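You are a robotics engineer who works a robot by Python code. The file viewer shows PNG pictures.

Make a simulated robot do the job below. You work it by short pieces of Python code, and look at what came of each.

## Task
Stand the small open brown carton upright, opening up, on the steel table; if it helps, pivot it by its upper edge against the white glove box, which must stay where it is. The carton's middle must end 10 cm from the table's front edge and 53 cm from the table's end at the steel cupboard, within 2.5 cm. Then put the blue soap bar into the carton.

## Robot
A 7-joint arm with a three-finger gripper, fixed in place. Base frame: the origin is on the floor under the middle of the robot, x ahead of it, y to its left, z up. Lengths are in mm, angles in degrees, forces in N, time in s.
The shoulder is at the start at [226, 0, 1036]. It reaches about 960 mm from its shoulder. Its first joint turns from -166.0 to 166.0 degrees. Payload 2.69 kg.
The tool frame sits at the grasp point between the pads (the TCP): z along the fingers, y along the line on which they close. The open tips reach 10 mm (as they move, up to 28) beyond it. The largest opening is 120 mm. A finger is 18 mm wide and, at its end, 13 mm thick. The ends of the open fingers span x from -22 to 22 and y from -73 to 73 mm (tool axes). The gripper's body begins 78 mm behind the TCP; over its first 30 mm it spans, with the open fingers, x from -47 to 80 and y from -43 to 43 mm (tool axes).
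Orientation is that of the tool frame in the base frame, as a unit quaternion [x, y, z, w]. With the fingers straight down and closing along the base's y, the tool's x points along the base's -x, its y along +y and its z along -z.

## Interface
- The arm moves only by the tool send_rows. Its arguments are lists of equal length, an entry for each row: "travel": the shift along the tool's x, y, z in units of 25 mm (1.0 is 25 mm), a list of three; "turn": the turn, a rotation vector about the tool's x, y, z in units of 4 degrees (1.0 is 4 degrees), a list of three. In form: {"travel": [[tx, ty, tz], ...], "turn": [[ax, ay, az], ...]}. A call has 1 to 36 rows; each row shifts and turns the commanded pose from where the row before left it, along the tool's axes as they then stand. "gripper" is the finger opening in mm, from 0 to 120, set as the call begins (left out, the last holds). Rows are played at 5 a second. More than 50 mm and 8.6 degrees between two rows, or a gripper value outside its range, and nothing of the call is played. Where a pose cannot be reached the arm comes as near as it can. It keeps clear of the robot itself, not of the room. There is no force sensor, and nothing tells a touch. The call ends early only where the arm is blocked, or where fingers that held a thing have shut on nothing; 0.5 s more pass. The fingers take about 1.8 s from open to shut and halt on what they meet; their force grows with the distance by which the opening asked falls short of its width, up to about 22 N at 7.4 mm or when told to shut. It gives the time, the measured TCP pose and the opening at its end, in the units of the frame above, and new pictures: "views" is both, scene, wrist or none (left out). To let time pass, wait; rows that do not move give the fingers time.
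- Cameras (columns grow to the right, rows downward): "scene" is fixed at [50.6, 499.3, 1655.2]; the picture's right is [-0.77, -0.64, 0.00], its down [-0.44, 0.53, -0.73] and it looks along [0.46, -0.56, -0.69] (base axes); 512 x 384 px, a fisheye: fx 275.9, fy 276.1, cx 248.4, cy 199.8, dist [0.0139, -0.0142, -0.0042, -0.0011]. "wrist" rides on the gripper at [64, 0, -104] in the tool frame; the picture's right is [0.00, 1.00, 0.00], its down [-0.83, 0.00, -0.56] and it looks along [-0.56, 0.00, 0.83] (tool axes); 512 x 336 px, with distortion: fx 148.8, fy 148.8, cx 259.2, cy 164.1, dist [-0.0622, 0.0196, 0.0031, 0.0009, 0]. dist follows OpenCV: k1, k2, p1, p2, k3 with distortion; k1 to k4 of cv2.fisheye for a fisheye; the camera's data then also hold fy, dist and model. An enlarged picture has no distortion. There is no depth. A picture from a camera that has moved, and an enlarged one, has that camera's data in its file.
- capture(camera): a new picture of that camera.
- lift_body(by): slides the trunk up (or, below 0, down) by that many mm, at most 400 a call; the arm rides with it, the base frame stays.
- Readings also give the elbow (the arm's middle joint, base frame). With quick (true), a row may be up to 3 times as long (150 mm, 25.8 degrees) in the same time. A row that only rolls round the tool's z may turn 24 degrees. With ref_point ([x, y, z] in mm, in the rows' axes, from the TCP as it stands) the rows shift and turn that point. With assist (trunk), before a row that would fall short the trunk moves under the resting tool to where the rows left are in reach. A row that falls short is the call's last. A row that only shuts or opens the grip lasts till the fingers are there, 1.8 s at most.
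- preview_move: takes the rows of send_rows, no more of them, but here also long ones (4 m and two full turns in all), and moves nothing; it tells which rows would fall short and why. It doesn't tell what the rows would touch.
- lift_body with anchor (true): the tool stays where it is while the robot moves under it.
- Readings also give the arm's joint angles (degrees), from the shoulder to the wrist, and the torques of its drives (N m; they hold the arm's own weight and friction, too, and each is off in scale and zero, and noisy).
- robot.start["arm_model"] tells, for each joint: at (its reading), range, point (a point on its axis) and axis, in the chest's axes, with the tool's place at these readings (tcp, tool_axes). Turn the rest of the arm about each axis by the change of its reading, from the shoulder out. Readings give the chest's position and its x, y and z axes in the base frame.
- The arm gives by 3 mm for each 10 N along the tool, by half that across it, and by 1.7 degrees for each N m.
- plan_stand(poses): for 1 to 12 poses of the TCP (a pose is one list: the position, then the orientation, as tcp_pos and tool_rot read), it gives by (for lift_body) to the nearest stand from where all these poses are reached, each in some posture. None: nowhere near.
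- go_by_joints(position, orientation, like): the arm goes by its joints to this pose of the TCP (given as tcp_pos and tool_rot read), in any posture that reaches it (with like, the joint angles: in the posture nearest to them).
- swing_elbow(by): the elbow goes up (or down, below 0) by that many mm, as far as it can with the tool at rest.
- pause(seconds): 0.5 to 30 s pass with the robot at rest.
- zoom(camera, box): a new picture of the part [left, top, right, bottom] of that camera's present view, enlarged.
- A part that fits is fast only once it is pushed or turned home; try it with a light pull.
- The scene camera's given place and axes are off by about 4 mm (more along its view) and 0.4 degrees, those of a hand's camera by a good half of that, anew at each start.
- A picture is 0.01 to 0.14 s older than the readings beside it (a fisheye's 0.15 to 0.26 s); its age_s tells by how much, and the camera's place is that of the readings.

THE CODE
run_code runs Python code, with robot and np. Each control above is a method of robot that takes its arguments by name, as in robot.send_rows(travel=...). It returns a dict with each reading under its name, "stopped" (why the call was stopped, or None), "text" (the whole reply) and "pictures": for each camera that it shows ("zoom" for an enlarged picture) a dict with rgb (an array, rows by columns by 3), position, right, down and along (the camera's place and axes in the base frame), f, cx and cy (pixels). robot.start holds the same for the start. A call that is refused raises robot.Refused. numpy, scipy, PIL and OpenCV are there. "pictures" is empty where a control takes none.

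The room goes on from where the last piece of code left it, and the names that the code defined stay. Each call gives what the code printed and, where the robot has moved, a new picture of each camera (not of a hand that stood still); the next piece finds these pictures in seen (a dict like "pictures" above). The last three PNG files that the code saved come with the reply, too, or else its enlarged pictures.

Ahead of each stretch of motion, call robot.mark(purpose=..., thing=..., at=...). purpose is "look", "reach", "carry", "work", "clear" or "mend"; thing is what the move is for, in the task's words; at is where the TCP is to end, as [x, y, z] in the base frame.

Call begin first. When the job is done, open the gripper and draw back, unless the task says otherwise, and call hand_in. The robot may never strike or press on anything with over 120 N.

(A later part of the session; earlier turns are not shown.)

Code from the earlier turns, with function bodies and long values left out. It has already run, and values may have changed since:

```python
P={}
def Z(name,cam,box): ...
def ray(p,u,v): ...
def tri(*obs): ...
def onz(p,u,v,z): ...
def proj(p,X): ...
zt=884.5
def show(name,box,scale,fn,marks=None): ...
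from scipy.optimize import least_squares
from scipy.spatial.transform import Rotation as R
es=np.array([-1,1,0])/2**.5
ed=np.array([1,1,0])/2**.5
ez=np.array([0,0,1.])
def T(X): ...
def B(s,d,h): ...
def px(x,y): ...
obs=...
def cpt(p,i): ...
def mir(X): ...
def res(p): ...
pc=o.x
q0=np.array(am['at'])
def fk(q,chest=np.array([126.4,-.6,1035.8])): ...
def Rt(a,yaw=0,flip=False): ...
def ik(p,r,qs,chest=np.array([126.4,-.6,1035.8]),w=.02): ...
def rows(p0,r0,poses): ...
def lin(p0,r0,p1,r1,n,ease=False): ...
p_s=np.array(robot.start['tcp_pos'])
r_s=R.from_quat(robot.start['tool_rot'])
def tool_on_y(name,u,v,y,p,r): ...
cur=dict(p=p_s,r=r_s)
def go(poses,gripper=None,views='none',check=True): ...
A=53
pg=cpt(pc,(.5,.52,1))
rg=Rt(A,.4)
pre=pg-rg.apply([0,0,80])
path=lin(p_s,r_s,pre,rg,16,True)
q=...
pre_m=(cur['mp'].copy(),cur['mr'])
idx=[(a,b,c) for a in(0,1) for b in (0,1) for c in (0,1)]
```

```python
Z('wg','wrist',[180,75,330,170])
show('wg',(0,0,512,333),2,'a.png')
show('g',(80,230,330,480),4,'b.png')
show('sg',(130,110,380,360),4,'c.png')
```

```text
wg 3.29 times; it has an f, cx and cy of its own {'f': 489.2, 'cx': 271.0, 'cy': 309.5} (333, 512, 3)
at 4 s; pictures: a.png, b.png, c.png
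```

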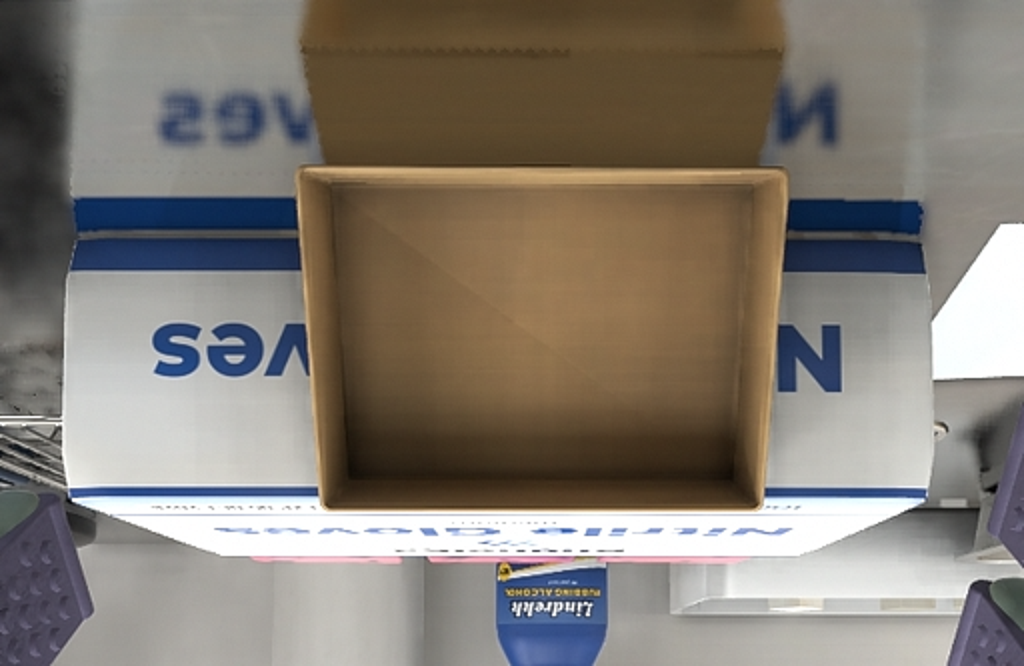

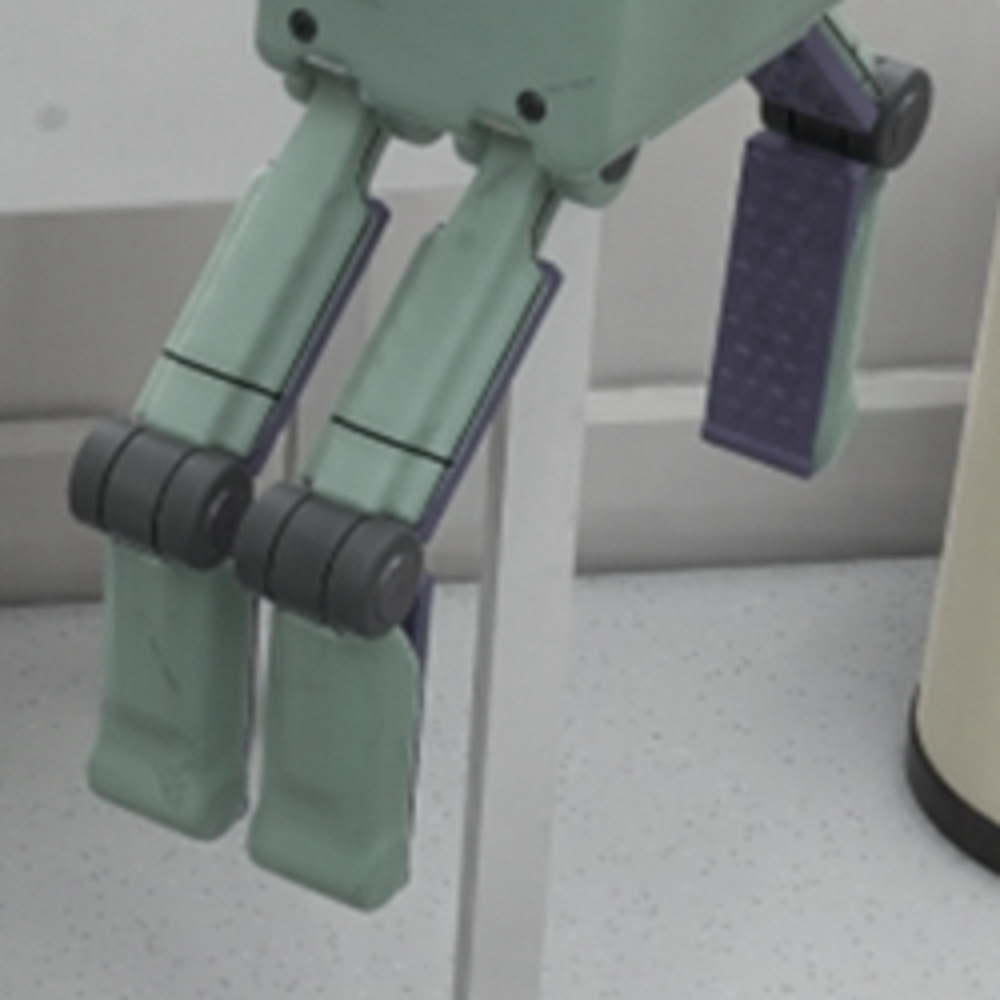

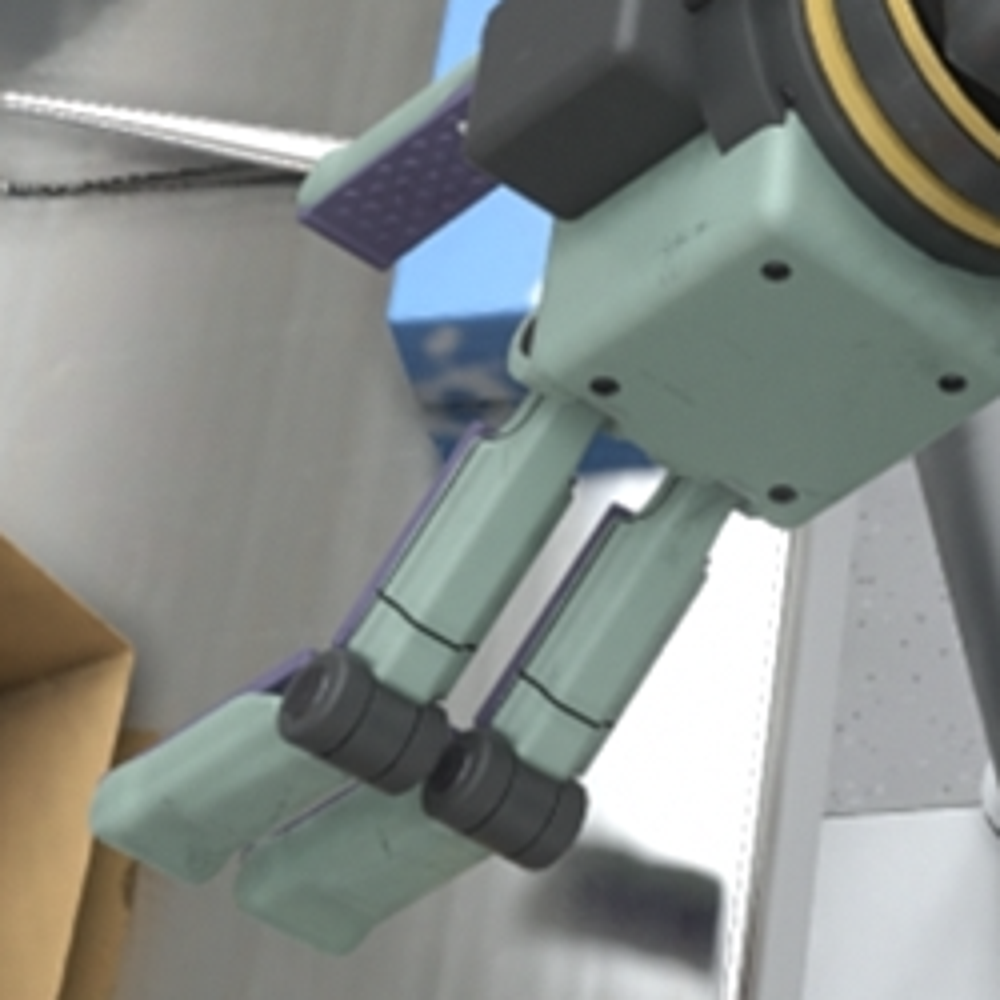

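```python
def h2(x,y): return (x/2-.5,y/2-.5)
def q4(x,y,o): return (o[0]+x/4-.5,o[1]+y/4-.5)
def isscene(p): return abs(p['position'][2]-1655.2)<1
def corr(n,cs,cw):
    p=dict(P[n]);c=cs if isscene(p) else cw
    M=np.array([p['right'],p['down'],p['along']]).T
    p['position']=p['position']+M@c[:3];M=M@R.from_rotvec(np.radians(c[3:])).as_matrix()
    p['right'],p['down'],p['along']=M.T;return p
free={
'corner':[('se',(432,277)),('w2',(123,263))],
'paper':[('z1',(235,415)),('w1',(250,74)),('wr',h2(432,420)),('wg',h2(1001,224)),('sg',h2(89,983))],
'tip':[('sc',(429,401)),('w3',(100,188)),('wr',h2(450,223)),('sg',h2(444,822))],
'pen':[('sc',(473,404)),('wr',h2(536,138)),('sg',h2(508,829))],
'gb1':[('sc',(125,403)),('w1',(301,125)),('wg',h2(928,494))],
'gb2':[('z1',(36,363)),('w1',(320,185)),('wg',h2(802,555))],
'gb3':[('sc',(232,46)),('wg',h2(68,493))],
'gb4':[('z1',(124,148)),('wg',h2(220,555))],
}
fm={'tip':[('wr',h2(453,193))],'pen':[('wr',h2(537,89))]}
cobs=obs[:-1]+[((0,0,1),'wc',h2(791,178)),((1,0,1),'wc',h2(223,175)),((0,1,1),'wc',h2(762,572)),((1,1,1),'wc',h2(252,571))]
cm=[((0,0,1),'sc',px(560,848)),((1,0,1),'sc',px(655,382)),((0,0,1),'wc',h2(786,44)),((1,0,1),'wc',h2(230,42))]
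sobs=[((1,1,0),'ss',(204,350)),((1,-1,0),'ss',(313,343)),((1,1,1),'ss',(194,322)),((1,-1,1),'ss',(306,315)),((-1,-1,1),'ss',(320,203)),((-1,1,1),'ss',(215,209)),
((1,-1,0),'ws',h2(322,37)),((1,-1,1),'ws',h2(310,216)),((1,1,0),'ws',h2(640,358)),((1,1,1),'ws',h2(636,471)),((-1,1,1),'ws',h2(226,469))]
def spt(p,i):
    s,d,yaw,L,W,H=p;u=es*np.cos(yaw)-ed*np.sin(yaw);n=ed*np.cos(yaw)+es*np.sin(yaw)
    return B(s,d,0)+u*L/2*i[0]+n*W/2*i[1]+ez*H*i[2]
G=(80,230);SG=(130,110)
tobs={ # tool points
'pa':[('g',q4(812,477,G),0),('sg',q4(384,270,SG),1),('wf1',h2(638,144),1)],
'pb':[('g',q4(702,437,G),0),('sg',q4(300,218,SG),1),('wf1',h2(668,257),1)],
'sa':[('g',q4(531,106,G),0),('sg',q4(782,493,SG),1)],
'sb':[('g',q4(303,25,G),0),('sg',q4(604,385,SG),1)],
'da':[('wf2',h2(378,120),1)],'db':[('wf2',h2(343,243),1)],'dc':[('wf2',h2(328,295),1)],'dd':[('wf2',h2(299,397),1)]}
tp=[(p_s,r_s),pre_m]
fk_=list(free)
def unpack(x): return x[:6],x[6:12],x[12],x[13:20],x[20:26],x[26:34],x[34:].reshape(-1,3)
def resb(x,verbose=False):
    cs,cw,dz,pc_,ps_,tg,X=unpack(x);PP={n:corr(n,cs,cw) for n in P};r=[];lab=[]
    D=ez*dz
    def m(Y): Y=Y.copy();Y[2]=2*(zt+dz)-Y[2];return Y
    def add(l,n,Y,uv): r.append(proj(PP[n],Y)-uv);lab.append((l,n))
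    for k,Y in zip(fk_,X):
        for n,uv in free[k]: add(k,n,Y,uv)
        for n,uv in fm.get(k,[]): add(k+'m',n,m(Y),uv)
    for i,n,uv in cobs: add(('c',i),n,cpt(pc_,i)+D,uv)
    for i,n,uv in cm: add(('cm',i),n,m(cpt(pc_,i)+D),uv)
    for i,n,uv in sobs: add(('s',i),n,spt(ps_,i)+D,uv)
    w,y,z,sx,sy,sz,c,y2=tg
    TP=dict(pa=[w,-y,z],pb=[-w,-y,z],sa=[sx,sy,sz],sb=[-sx,sy,sz],da=[c+w,y2,z],db=[c-w,y2,z],dc=[-c+w,y2,z],dd=[-c-w,y2,z])
    for k in tobs:
        for n,uv,j in tobs[k]: add(k,n,tp[j][0]+tp[j][1].apply(TP[k]),uv)
    if verbose:
        for l,e in zip(lab,r):
            if np.abs(e).max()>1.3: print(l,e)
    r+= [cs/[4,4,6,.4,.4,.4],cw/[2.3,2.3,3,.23,.23,.23],[(y-60)/.4,(y2-60)/.4,(z-10)/1,(w-9)/.7,(X[1,2]-zt-dz-.2)/.3,(X[0,2]-zt-dz)/1]]
    return np.concatenate(r)
x0=np.r_[np.zeros(13),pc,[398,42,0,82,57,22],[9,60,10,15,43,-90,13,60],np.concatenate([tri(*[(n,*uv) for n,uv in free[k]])[0] for k in fk_])]
ob=least_squares(resb,x0,loss='soft_l1');resb(ob.x,True)
cs,cw,dz,pc2,ps2,tg,X=unpack(ob.x)
np.set_printoptions(precision=2)
print(cs,cw,dz);print(pc2,np.degrees(pc2[2:4]));print(ps2,np.degrees(ps2[2]));print(tg)
for k,Y in zip(fk_,X): print(k,T(Y))
for n,u,v in [('se',432,277),('se',0,301),('se',230,288),('se',412,512),('ss',384,0),('ss',327,512),('z1',438,512),('z1',497,0),('z2',338,512),('w2',123,263),('w2',330,140),('w2',191,306),('w3',310,20),('w3',20,193)]:
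    print(n,u,v,T(onz(corr(n,cs,cw),u,v,zt+dz)))
```

```text
('corner', 'w2') [0.3 1.6]
('tip', 'w3') [-0.9  1.5]
('tip', 'wr') [ 1.5 -0.1]
('gb1', 'w1') [-4.8 -0.7]
(('c', (1, 1, 0)), 'sc') [ 0.7 -1.8]
(('c', (0, 1, 1)), 'w1') [1.4 0.7]
(('c', (1, 0, 1)), 'wc') [2.3 1. ]
(('c', (1, 1, 1)), 'wc') [3. 0.]
(('s', (1, 1, 0)), 'ss') [-0.2  2. ]
(('s', (1, -1, 1)), 'ss') [-1.9 -0.7]
('pa', 'g') [-1.7 -0.7]
('pa', 'sg') [-0.7  1.7]
('pa', 'wf1') [-1.4  0.5]
('pb', 'sg') [-0.8  1.6]
[  2.26   3.6  -10.13  -0.14  -0.38   0.19] [ 2.99 -3.62 -0.21 -0.22  0.04  0.18] -5.875509035725968
[598.54 145.95   0.01   1.18  93.35  66.8   30.25] [ 0.45 67.8 ]
[401.14  51.68  -0.    83.85  57.65  24.2 ] -0.19056628848864685
[  8.9   60.24   9.22  17.19  41.63 -91.56  13.01  60.26]
corner [-3.75  9.71 -6.15]
paper [662.77 166.28  -5.7 ]
tip [617.67  63.42  -2.42]
pen [622.37  41.82  -1.11]
gb1 [647.07 174.02  58.9 ]
gb2 [647.02 289.33  60.44]
gb3 [435.62 175.28  57.84]
gb4 [435.34 292.18  59.77]
se 432 277 [-4.25 10.63 -5.88]
se 0 301 [ -6.73 595.9   -5.88]
se 230 288 [ -5.96 288.14  -5.88]
se 412 512 [434.     1.29  -5.88]
ss 384 0 [150.91   6.72  -5.88]
ss 327 512 [554.25   4.89  -5.88]
z1 438 512 [754.19   3.2   -5.88]
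z1 497 0 [187.66   3.22  -5.88]
z2 338 512 [1380.55    4.2    -5.88]
w2 123 263 [-0.93  6.16 -5.88]
w2 330 140 [357.02   9.54  -5.88]
w2 191 306 [ -4.97 172.15  -5.88]
w3 310 20 [810.25  10.93  -5.88]
w3 20 193 [553.56   8.69  -5.88]
at 4 s; pictures: none, as the robot has not moved
```

```python
pg=cpt(pc2,(.5,.52,1))+ez*dz;print(T(pg))
o=go(lin(cur['p'],cur['r'],pg,rg,6,True))
grasp_m=(cur['mp'].copy(),cur['mr'])
Z('wc2','wrist',[160,75,360,225]);Z('sg2','scene',[115,205,185,275])
show('wc2',(0,0,512,333),2,'a.png',[proj(corr('wc2',cs,cw),cpt(pc2,i)+ez*dz) for i in idx])
show('sg2',(0,0,512,512),2,'b.png',[proj(corr('sg2',cs,cw),cur['mp']+cur['mr'].apply(x)) for x in ([17.2,41.6,-91.6],[-17.2,41.6,-91.6],[22,73,10],[-22,73,10],[-22,60,10],[9,-60,10],[-9,-60,10],[-9,-73,10])])
```

```text
[551.75 131.43  37.71]
time: 5.3
tcp_pos: [686.7, 319.3, 923.5]
tool_rot: [-0.345, 0.825, 0.175, 0.413]
grip_width: 120.0
joint angles: [-93.8, 95.7, 88.0, 128.1, 137.3, 80.6, 94.8]
joint torques: [0.96, 12.69, -9.48, -1.07, 1.29, -0.14, 0.09]
elbow: [239.5, 359.5, 1076.1]
joints allow a turn about the tool's z of: [50.0, -300.0]
trunk travel left (down, up): [-613.0, 0.0]
chest position: [126.3, -0.7, 1035.7]
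chest axes: [[1.0, 0.0, 0.0001], [0.0, 1.0, 0.0], [-0.0001, 0.0, 1.0]]
stopped None T [549.85 130.81  39.  ] err [ 0.91 -1.78  1.29] [ 0.35 -0.04  0.1 ] elbow [ 894.49 -156.98  191.6 ]
wc2 2.13 times; it has an f, cx and cy of its own {'f': 316.8, 'cx': 254.7, 'cy': 199.5} (333, 512, 3)
sg2 6.10 times; it has an f, cx and cy of its own {'f': 1682.7, 'cx': 905.1, 'cy': -15.7} (512, 512, 3)
at 5 s; pictures: scene, wrist, a.png, b.png
```

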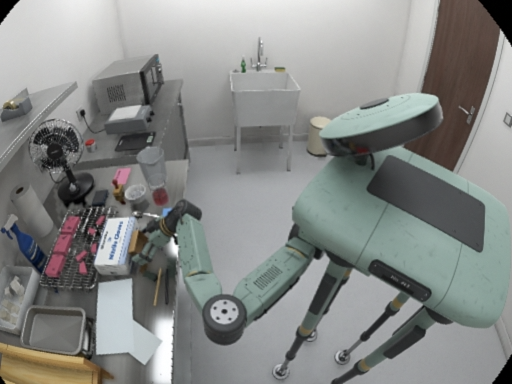

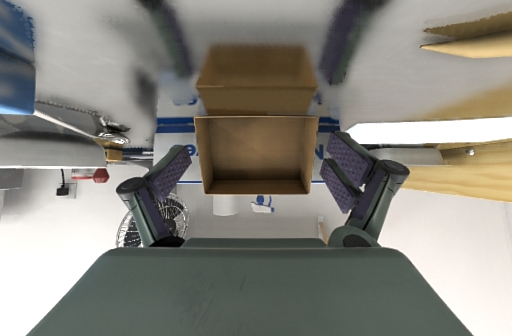

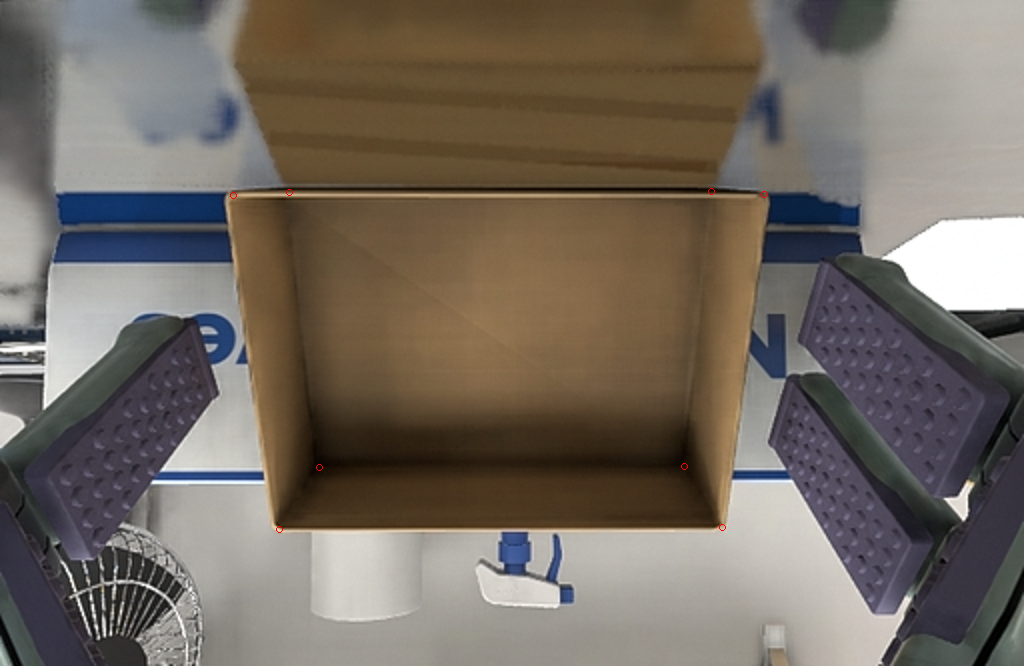

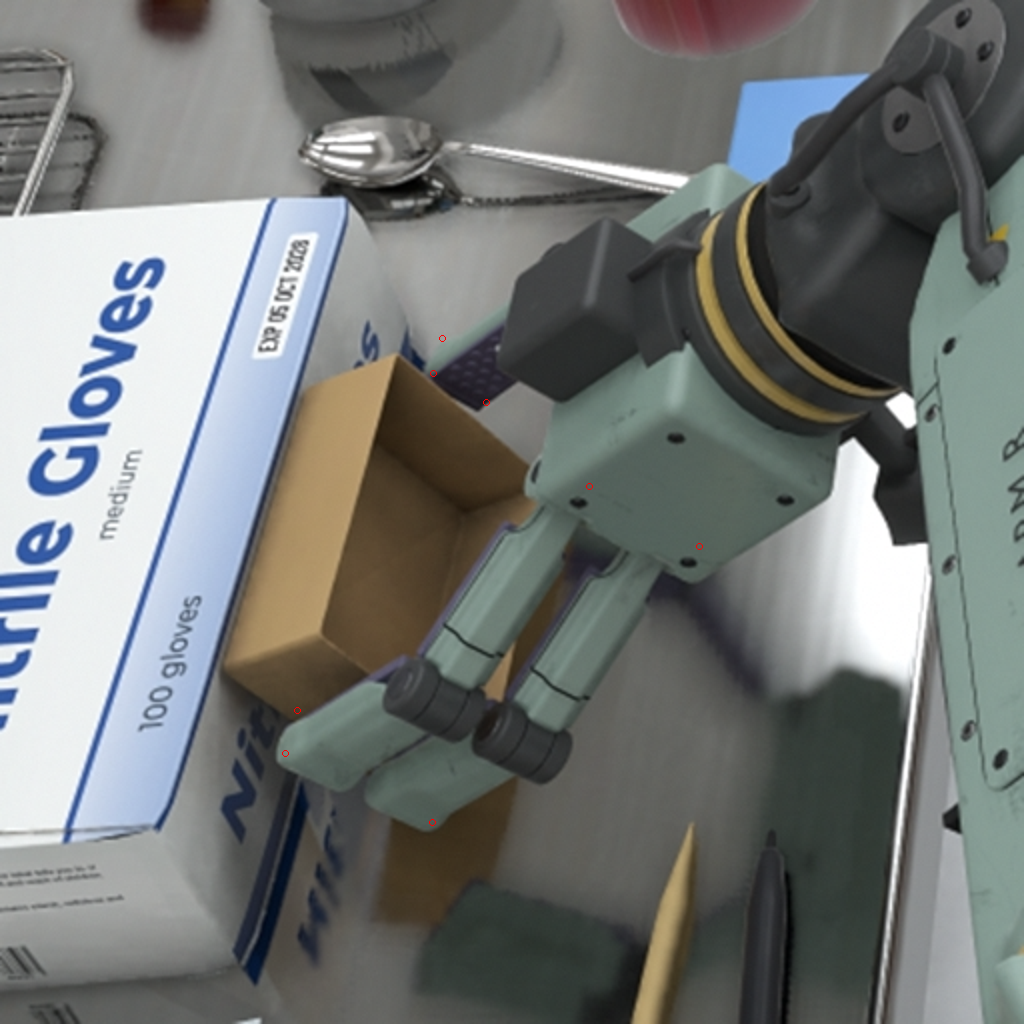

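```python
o=go([(cur['p'],cur['r'])],gripper=89.5,check=False)
hold_m=(cur['mp'].copy(),cur['mr'])
Z('wc3','wrist',[160,75,360,225]);Z('sg3','scene',[115,205,185,275])
show('wc3',(0,0,512,333),2,'a.png');show('sg3',(0,0,512,512),2,'b.png')
```

```text
time: 6.5
tcp_pos: [686.5, 319.2, 923.7]
tool_rot: [-0.345, 0.825, 0.175, 0.413]
grip_width: 92.6
joint angles: [-93.8, 95.7, 88.0, 128.1, 137.3, 80.7, 94.8]
joint torques: [0.77, 13.7, -9.91, -1.26, 1.22, -0.08, 0.11]
elbow: [237.1, 357.8, 1072.2]
joints allow a turn about the tool's z of: [50.0, -300.0]
trunk travel left (down, up): [-613.0, 0.0]
chest position: [126.4, -0.7, 1035.7]
chest axes: [[1.0, 0.0, 0.0], [0.0, 1.0, 0.0], [0.0, 0.0, 1.0]]
stopped None T [549.92 130.6   39.2 ] err [ 0.71 -1.88  1.49] [ 0.35 -0.04  0.1 ] elbow [ 894.99 -159.88  187.7 ]
wc3 2.13 times; it has an f, cx and cy of its own {'f': 316.8, 'cx': 254.7, 'cy': 199.5} (333, 512, 3)
sg3 6.10 times; it has an f, cx and cy of its own {'f': 1682.7, 'cx': 905.1, 'cy': -15.7} (512, 512, 3)
at 7 s; pictures: scene, wrist, a.png, b.png
```

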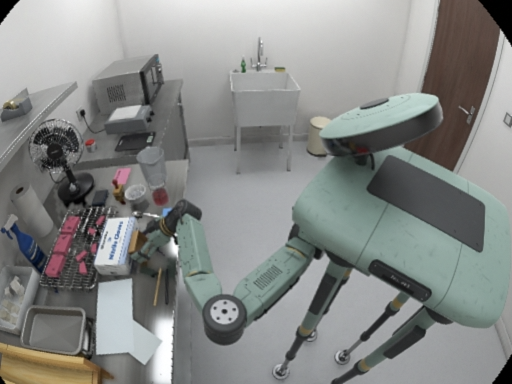

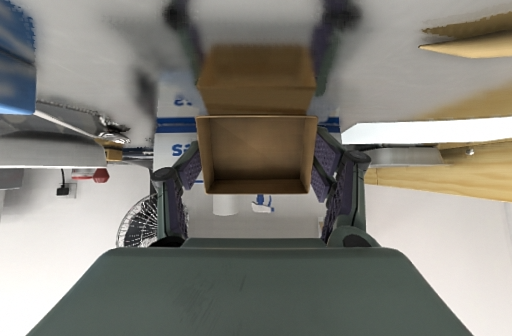

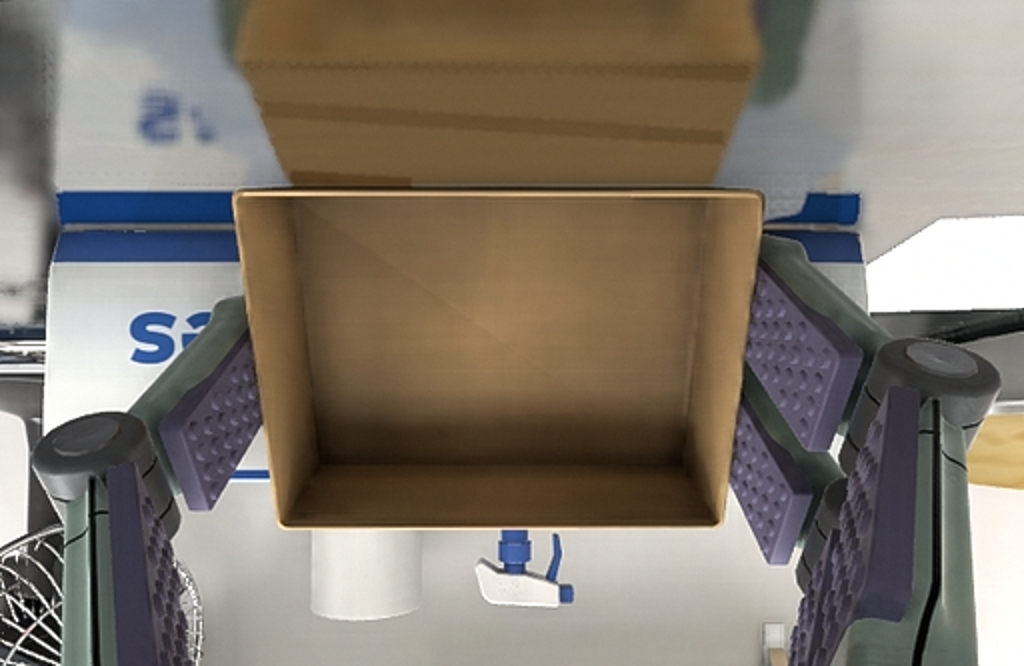

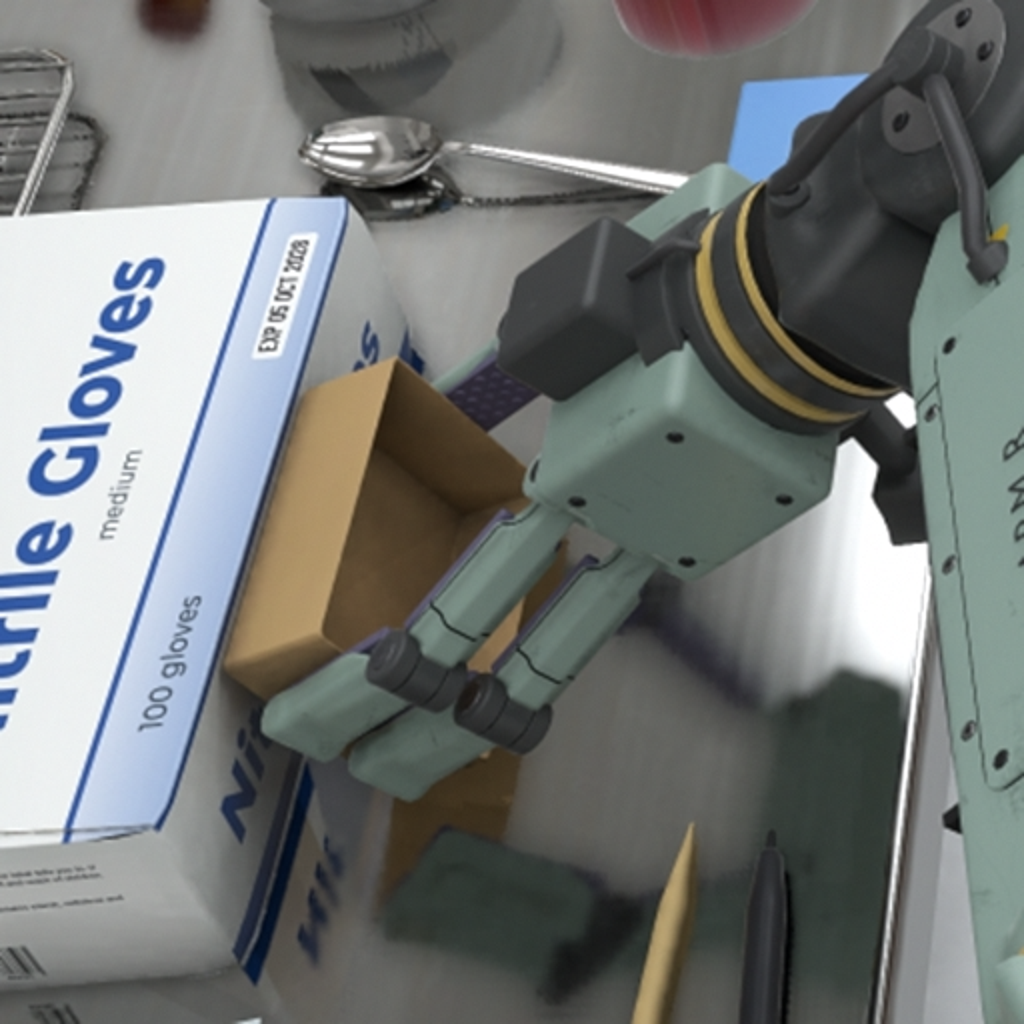

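```python
cc0=cpt(pc2,(.5,.5,0))+ez*dz
u_=cpt(pc2,(1,0,0))-cpt(pc2,(0,0,0));u_/=np.linalg.norm(u_)
n_=cpt(pc2,(0,0,1))-cpt(pc2,(0,0,0));n_/=np.linalg.norm(n_)
rv=np.cross(n_,ez);rv=rv/np.linalg.norm(rv)*np.arccos(n_@ez)
Rf=R.from_rotvec(rv)
ct=hold_m[1].inv().apply(np.array([cpt(pc2,i)+ez*dz for i in idx])-hold_m[0])
cct=hold_m[1].inv().apply(cc0-hold_m[0])
rf=Rf*hold_m[1];pf=B(527,107,dz+0.5)-rf.apply(cct)
N=17;path=[]
rvv=(rf*cur['r'].inv()).as_rotvec()
def ss(t): t=np.clip(t,0,1);return .35*t+.65*(3*t*t-2*t**3)
def bez(Ps,t):
    Ps=[np.array(p) for p in Ps]
    while len(Ps)>1: Ps=[a+(b-a)*t for a,b in zip(Ps,Ps[1:])]
    return Ps[0]
for k in range(1,N+1):
    t=k/N
    p=bez([cur['p'],cur['p']+ez*20-ed*22,pf+ez*30,pf],ss(t));r=R.from_rotvec(rvv*ss((k-1)/(N-4)))*cur['r']
    path.append((p,r));c=T(p+r.apply(ct));b=T(p+r.apply([[-47,0,-78],[80,0,-104]]))
    print(k,T(p),'minh',round(c[:,2].min()-dz,1),'maxd',round(c[:,1].max(),1),b.ravel())
robot.mark(purpose='carry',thing='small open brown carton',at=pf.tolist())
o=go(path)
place_m=(cur['mp'].copy(),cur['mr'])
Z('wc4','wrist',[160,75,360,225]);Z('sg4','scene',[115,205,185,275])
show('wc4',(0,0,512,333),2,'a.png');show('sg4',(0,0,512,512),2,'b.png')
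```

```text
1 [551.69 129.69  39.29] minh -0.2 maxd 171.0 [551.46  95.69 123.77 550.78  -1.51  37.99]
2 [551.42 127.36  41.39] minh 1.3 maxd 169.4 [551.2   97.15 127.3  550.51  -3.77  45.95]
3 [550.77 124.66  43.77] minh 2.9 maxd 167.6 [550.58 100.34 131.52 549.87  -5.86  57.17]
4 [549.63 121.86  46.14] minh 4.5 maxd 165.7 [549.47 105.2  135.67 548.74  -7.02  70.77]
5 [547.94 119.14  48.26] minh 6.3 maxd 163.6 [547.82 111.61 139.02 547.07  -6.59  85.78]
6 [545.7  116.68  49.9 ] minh 8.1 maxd 161.3 [545.62 119.29 140.92 544.86  -4.09 101.18]
7 [543.01 114.57  50.85] minh 9.8 maxd 158.7 [542.98 127.87 140.94 542.21   0.66 115.97]
8 [540.02 112.87  50.98] minh 11.4 maxd 155.9 [540.03 136.85 138.83 539.26   7.57 129.27]
9 [536.92 111.57  50.22] minh 12.8 maxd 153.0 [536.97 145.73 134.64 536.22  16.22 140.35]
10 [533.93 110.66  48.57] minh 13.6 maxd 150.0 [534.02 154.   128.66 533.28  25.93 148.75]
11 [531.24 110.06  46.08] minh 13.9 maxd 147.1 [531.36 161.27 121.39 530.64  35.88 154.31]
12 [529.01 109.71  42.92] minh 13.4 maxd 144.4 [529.15 167.22 113.52 528.45  45.15 157.15]
13 [527.31 109.52  39.29] minh 12.0 maxd 142.3 [527.47 171.68 105.85 526.79  52.84 157.62]
14 [526.17 109.44  35.48] minh 9.8 maxd 140.8 [526.34 174.5   99.19 525.67  58.09 156.22]
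15 [525.52 109.41  31.8 ] minh 6.1 maxd 140.8 [525.69 174.48  95.51 525.03  58.06 152.54]
16 [525.25 109.41  28.6 ] minh 2.9 maxd 140.8 [525.42 174.47  92.31 524.75  58.06 149.34]
17 [525.19 109.41  26.22] minh 0.5 maxd 140.8 [525.36 174.47  89.94 524.69  58.05 146.96]
time: 10.2
tcp_pos: [690.3, 286.6, 912.2]
tool_rot: [-0.381, 0.916, -0.049, -0.115]
grip_width: 92.6
joint angles: [-71.7, 102.3, 90.0, 76.0, 66.8, 102.0, 128.8]
joint torques: [1.42, 18.57, -9.07, -1.94, -0.27, 0.33, 0.05]
elbow: [370.5, 324.3, 1114.4]
joints allow a turn about the tool's z of: [40.0, -310.0]
trunk travel left (down, up): [-613.0, 0.0]
chest position: [126.7, 0.3, 1037.4]
chest axes: [[1.0, 0.0, -0.0001], [0.0, 1.0, -0.0001], [0.0001, 0.0001, 1.0]]
stopped None T [524.18 110.24  27.7 ] err [ 1.3  -0.13  1.48] [-0.06 -0.29 -0.08] elbow [776.97 -89.24 229.9 ]
wc4 2.13 times; it has an f, cx and cy of its own {'f': 316.8, 'cx': 254.7, 'cy': 199.5} (333, 512, 3)
sg4 6.10 times; it has an f, cx and cy of its own {'f': 1682.7, 'cx': 905.1, 'cy': -15.7} (512, 512, 3)
at 10 s; pictures: scene, wrist, a.png, b.png
```

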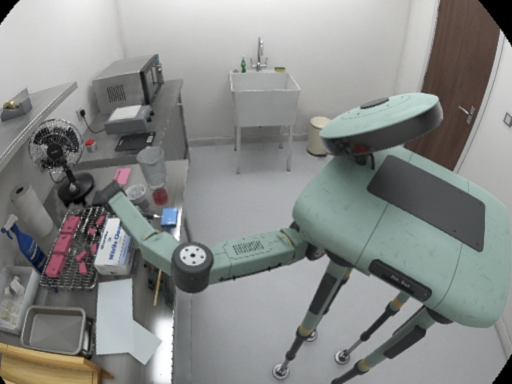

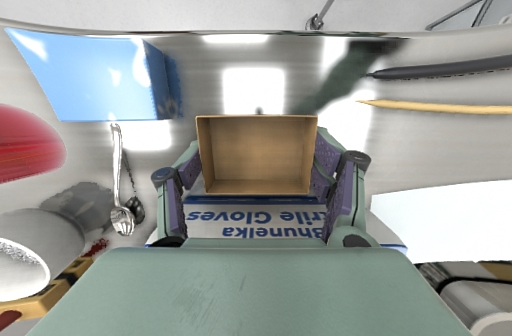

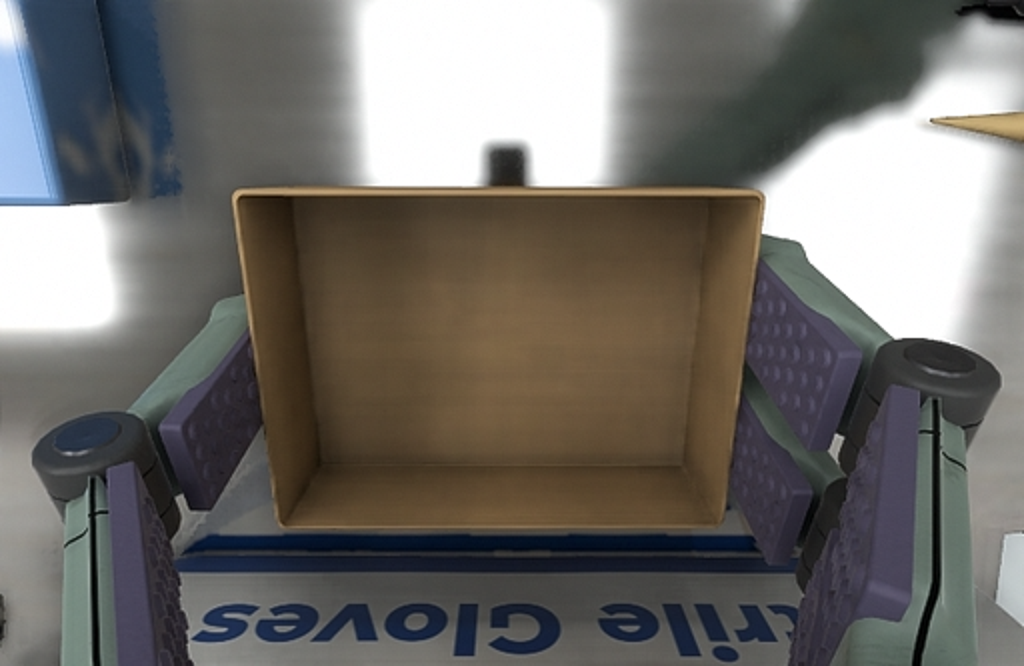

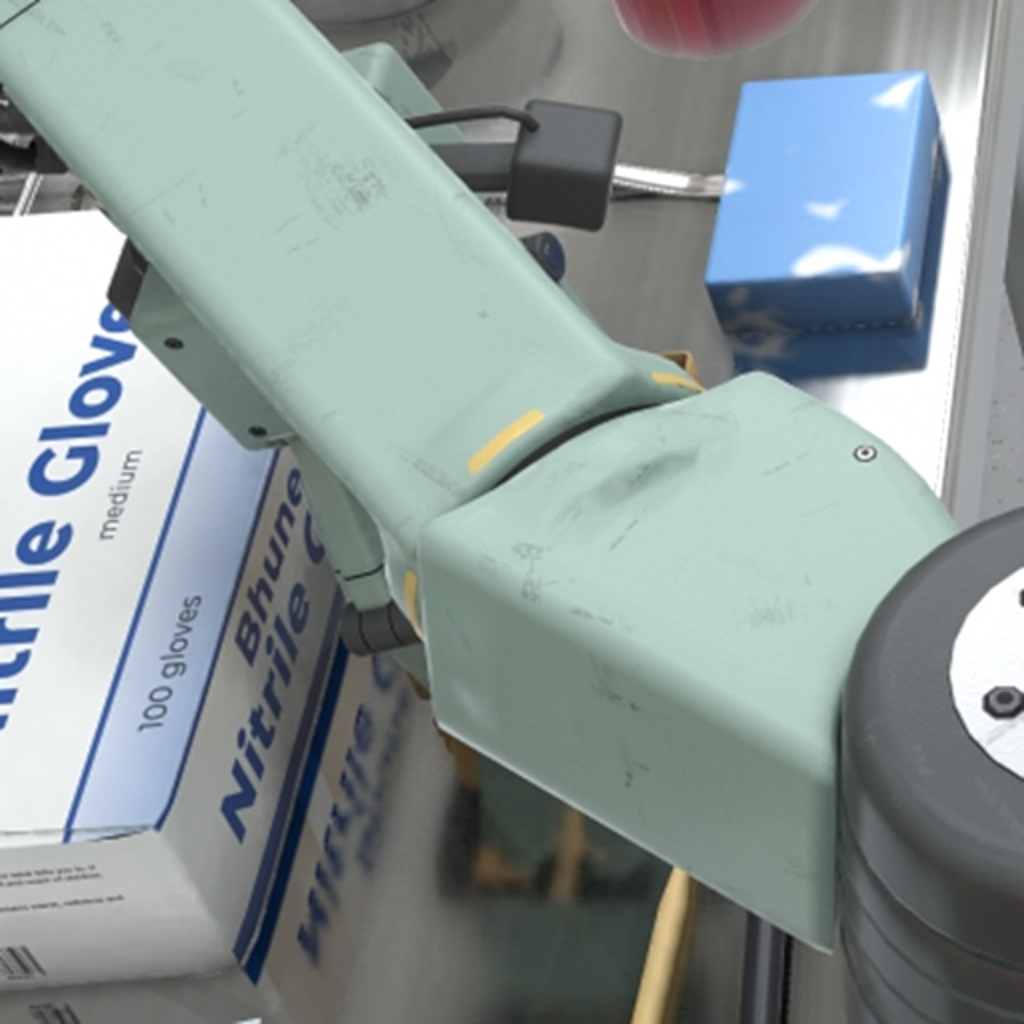

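```python
Z('ws4','wrist',[0,15,200,135]);Z('wr4','wrist',[300,20,440,215]);Z('wa4','wrist',[90,15,420,250])
sidx=[(a,b,c) for a in(-1,1) for b in (-1,1) for c in (0,1)]
show('ws4',(0,0,512,333),2,'a.png',[proj(corr('ws4',cs,cw),spt(ps2,i)+ez*dz) for i in sidx])
show('wr4',(0,0,512,333),2,'b.png',[proj(corr('wr4',cs,cw),Y) for Y in X[1:]])
show('wa4',(0,0,512,333),2,'c.png',[proj(corr('wa4',cs,cw),Y) for Y in list(X[1:])+[spt(ps2,i)+ez*dz for i in sidx]+[B(s,7,dz) for s in (480,520,560,600)]])
```

```text
ws4 2.54 times; it has an f, cx and cy of its own {'f': 378.3, 'cx': 664.6, 'cy': 405.4} (333, 512, 3)
wr4 1.62 times; it has an f, cx and cy of its own {'f': 240.9, 'cx': 69.0, 'cy': 247.9} (333, 512, 3)
wa4 1.35 times; it has an f, cx and cy of its own {'f': 200.4, 'cx': 262.8, 'cy': 212.5} (333, 512, 3)
at 10 s; pictures: a.png, b.png, c.png
```

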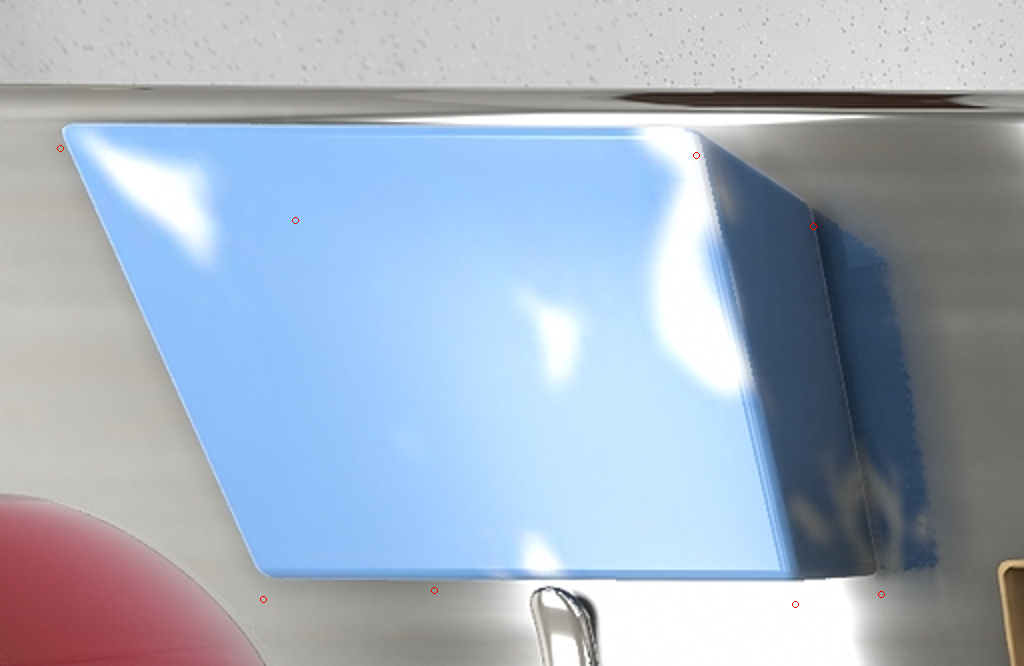

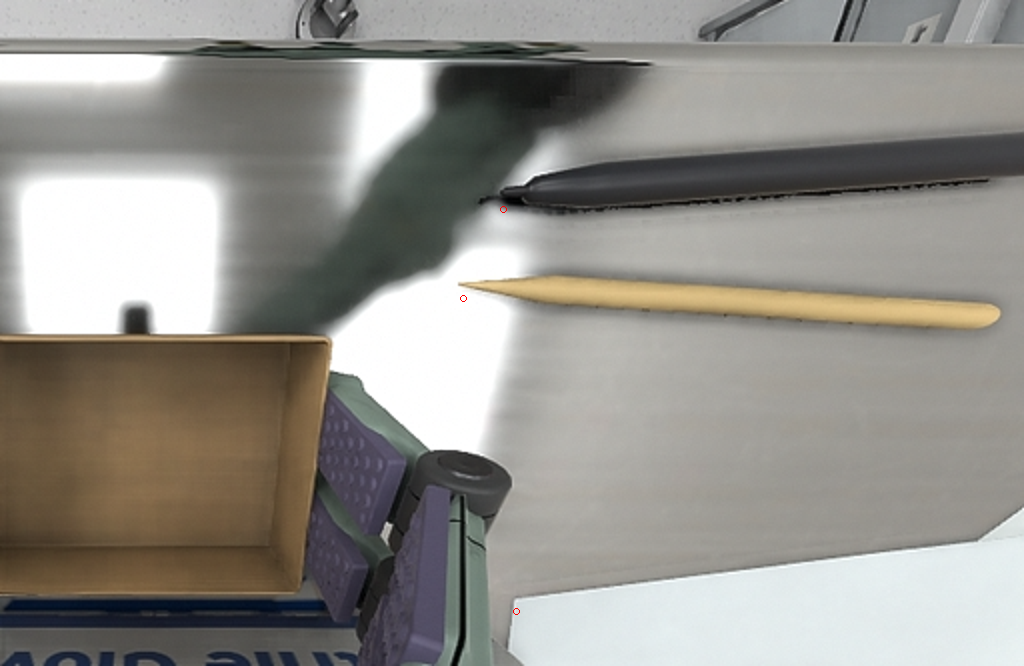

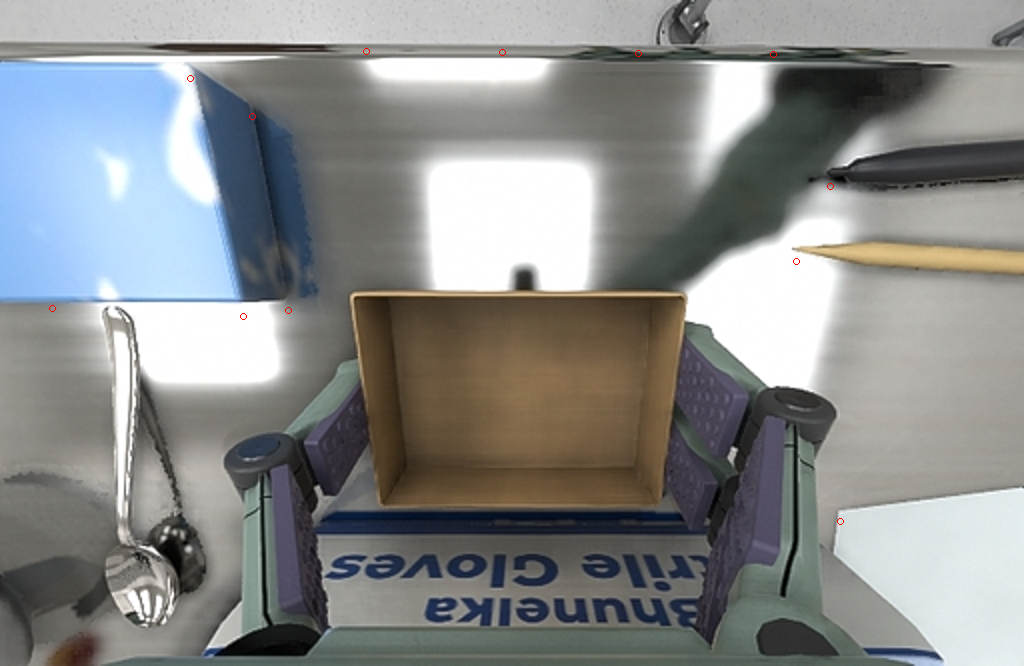

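```python
free['paper']+=[('wr4',h2(514,598))];free['tip']+=[('wr4',h2(458,284))];free['pen']+=[('wr4',h2(498,193))]
free['gb1']=[o_ for o_ in free['gb1'] if o_[0]!='w1']
fm['pen']+=[('wr4',h2(477,201))]
sobs+=[((1,-1,1),'ws4',h2(697,126)),((-1,-1,1),'ws4',h2(58,123)),((-1,1,1),'ws4',h2(262,578)),((1,1,1),'ws4',h2(795,580)),((1,1,0),'ws4',h2(879,574)),((1,-1,0),'ws4',h2(813,205))]
cobs+=[((0,0,1),'wc2',h2(771,191)),((1,0,1),'wc2',h2(225,191)),((0,1,1),'wc2',h2(726,529)),((1,1,1),'wc2',h2(274,531))]
cm+=[((0,0,1),'wc2',h2(760,66)),((1,0,1),'wc2',h2(234,64))]
hobs=[((0,0,1),h2(766,190)),((1,0,1),h2(231,188)),((0,1,1),h2(724,528)),((1,1,1),h2(277,528))]
grp={0:['z3','w1','w2','w3','wf'],1:['wc','ws','wr','wf1','wf2','wg'],2:['wc2','wc3'],3:['wc4','ws4','wr4','wa4']}
tp=[(p_s,r_s),pre_m,grasp_m,place_m]
tobs['sa']+=[('sg2',h2(688,563),2)];tobs['sb']+=[('sg2',h2(578,503),2),('sg4',h2(258,431),3)]
def corr2(n,cs,cw,E):
    p=corr(n,cs,cw)
    for j,l in grp.items():
        if n in l and j<len(E):
            Q=R.from_rotvec(np.radians(E[j][3:]))
            p['position']=tp[j][0]+E[j][:3]+Q.apply(p['position']-tp[j][0])
            for a in('right','down','along'): p[a]=Q.apply(p[a])
    return p
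def resb2(xx,verbose=False):
    x=xx[:len(x0)];E=xx[len(x0):].reshape(-1,6)
    cs,cw,dz,pc_,ps_,tg,X=unpack(x);PP={n:corr2(n,cs,cw,E) for n in P};r=[];lab=[]
    D=ez*dz
    def m(Y): Y=Y.copy();Y[2]=2*(zt+dz)-Y[2];return Y
    def add(l,n,Y,uv): r.append(proj(PP[n],Y)-uv);lab.append((l,n))
    for k,Y in zip(fk_,X):
        for n,uv in free[k]: add(k,n,Y,uv)
        for n,uv in fm.get(k,[]): add(k+'m',n,m(Y),uv)
    for i,n,uv in cobs: add(('c',i),n,cpt(pc_,i)+D,uv)
    for i,n,uv in cm: add(('cm',i),n,m(cpt(pc_,i)+D),uv)
    for i,n,uv in sobs: add(('s',i),n,spt(ps_,i)+D,uv)
    w,y,z,sx,sy,sz,c,y2=tg
    TP=dict(pa=[w,-y,z],pb=[-w,-y,z],sa=[sx,sy,sz],sb=[-sx,sy,sz],da=[c+w,y2,z],db=[c-w,y2,z],dc=[-c+w,y2,z],dd=[-c-w,y2,z])
    for k in tobs:
        for n,uv,j in tobs[k]: add(k,n,tp[j][0]+E[j][:3]+(R.from_rotvec(np.radians(E[j][3:]))*tp[j][1]).apply(TP[k]),uv)
    if verbose:
        for l,e in zip(lab,r):
            if np.abs(e).max()>1.3: print(l,e)
    r+= [cs/[4,4,6,.4,.4,.4],cw/[2.3,2.3,3,.23,.23,.23],[(y-60)/.4,(y2-60)/.4,(z-10)/1,(w-9)/.7,(X[1,2]-zt-dz-.2)/.3,(X[0,2]-zt-dz)/1],(E/[.8,.8,.8,.15,.15,.15]).ravel()]
    return np.concatenate(r)
ob2=least_squares(resb2,np.r_[ob.x,np.zeros(24)],loss='soft_l1',f_scale=1.5);resb2(ob2.x,True)
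cs,cw,dz,pc2,ps2,tg,X=unpack(ob2.x[:len(x0)]);E=ob2.x[len(x0):].reshape(-1,6)
print(cs,cw,dz);print(E);print(pc2,np.degrees(pc2[2:4]));print(ps2,np.degrees(ps2[2]));print(tg)
for k,Y in zip(fk_,X): print(k,T(Y))
for n,u,v in [('se',432,277),('se',0,301),('se',230,288),('w2',191,306),('wa4',*h2(100,42)),('wa4',*h2(500,45)),('wa4',*h2(1000,48))]:
    print(n,u,v,T(onz(corr2(n,cs,cw,E),u,v,zt+dz)))
pp=corr2('wc4',cs,cw,E)
def fh(v): return np.concatenate([proj(pp,cpt(np.r_[v[:4],pc2[4]-1.2,pc2[5:]],i)+ez*(dz+v[4]))-uv for i,uv in hobs])
oh=least_squares(fh,[570,70,0,0,0]);print(oh.x,np.degrees(oh.x[2:4]),oh.fun)
print('by hand motion', T(place_m[0]+E[3][:3]+place_m[1].apply(hold_m[1].inv().apply(np.array([cpt(pc2,i)+ez*dz for i in idx])-hold_m[0]-E[2][:3])))-[0,0,dz])
```

```text
('tip', 'w3') [-1.46  1.07]
(('c', (1, 1, 0)), 'sc') [ 1.05 -2.09]
(('c', (1, 0, 1)), 'wc') [2.5 1.2]
(('c', (0, 1, 1)), 'wc') [-0.75 -1.38]
(('c', (1, 1, 1)), 'wc') [3.23 0.11]
(('c', (0, 0, 1)), 'wc2') [-1.92  0.7 ]
(('cm', (1, 0, 1)), 'wc') [-0.42  1.34]
(('cm', (0, 0, 1)), 'wc2') [ 2.24 -0.86]
(('cm', (1, 0, 1)), 'wc2') [-2.17  0.02]
(('s', (1, 1, 0)), 'ss') [-0.3   2.32]
(('s', (1, -1, 0)), 'ss') [-0.07  1.57]
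(('s', (1, -1, 1)), 'ss') [-1.58 -0.63]
(('s', (1, -1, 1)), 'ws4') [-1.35  0.91]
('pa', 'g') [-0.53 -1.69]
('pa', 'sg') [-1.05  1.32]
('pb', 'g') [ 0.62 -1.58]
('sa', 'sg') [-0.05  2.85]
('sa', 'sg2') [-0.17 -1.77]
('sb', 'sg') [0.67 2.49]
('sb', 'sg2') [ 0.28 -1.98]
('sb', 'sg4') [-2.71 -0.97]
[-0.66  5.22 -5.95  0.01 -0.18  0.05] [ 2.88 -2.5  -1.25 -0.09  0.04  0.12] -4.785238941658364
[[ 0.3   0.01 -0.24 -0.08 -0.07 -0.01]
 [-0.4  -1.21 -0.1   0.04  0.17  0.13]
 [ 0.09  0.35 -0.3  -0.08 -0.09 -0.13]
 [ 0.09  0.37  0.81  0.08  0.02 -0.06]]
[598.02 142.35   0.01   1.18  92.98  66.44  29.87] [ 0.48 67.68]
[401.22  49.03   0.    83.76  57.35  24.16] 0.006296459304452766
[  8.89  60.19   7.85  16.95  43.83 -92.06  12.99  60.12]
corner [-2.35  7.39 -4.92]
paper [661.86 162.5   -4.62]
tip [616.76  60.52  -1.36]
pen [621.48  38.89  -0.09]
gb1 [646.11 170.63  59.23]
gb2 [646.44 284.93  61.01]
gb3 [435.82 171.96  58.28]
gb4 [435.82 287.98  59.87]
se 432 277 [-3.61  8.04 -4.79]
se 0 301 [ -2.91 588.27  -4.79]
se 230 288 [ -3.81 283.64  -4.79]
w2 191 306 [ -4.06 170.64  -4.79]
wa4 49.5 20.5 [401.82   5.51  -4.79]
wa4 249.5 22.0 [519.43   5.44  -4.79]
wa4 499.5 23.5 [667.4    5.17  -4.79]
[571.58  73.92   0.     0.01   4.69] [0.24 0.41] [ 0.15 -0.45  0.12  0.05 -0.55  0.34  0.22  0.14]
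by hand motion [[571.86  74.35   5.54]
 [571.98  74.33  35.41]
 [572.3  140.79   5.59]
 [572.42 140.77  35.46]
 [478.88  74.97   5.9 ]
 [479.    74.94  35.77]
 [479.32 141.4    5.95]
 [479.44 141.38  35.81]]
at 10 s; pictures: none, as the robot has not moved
```

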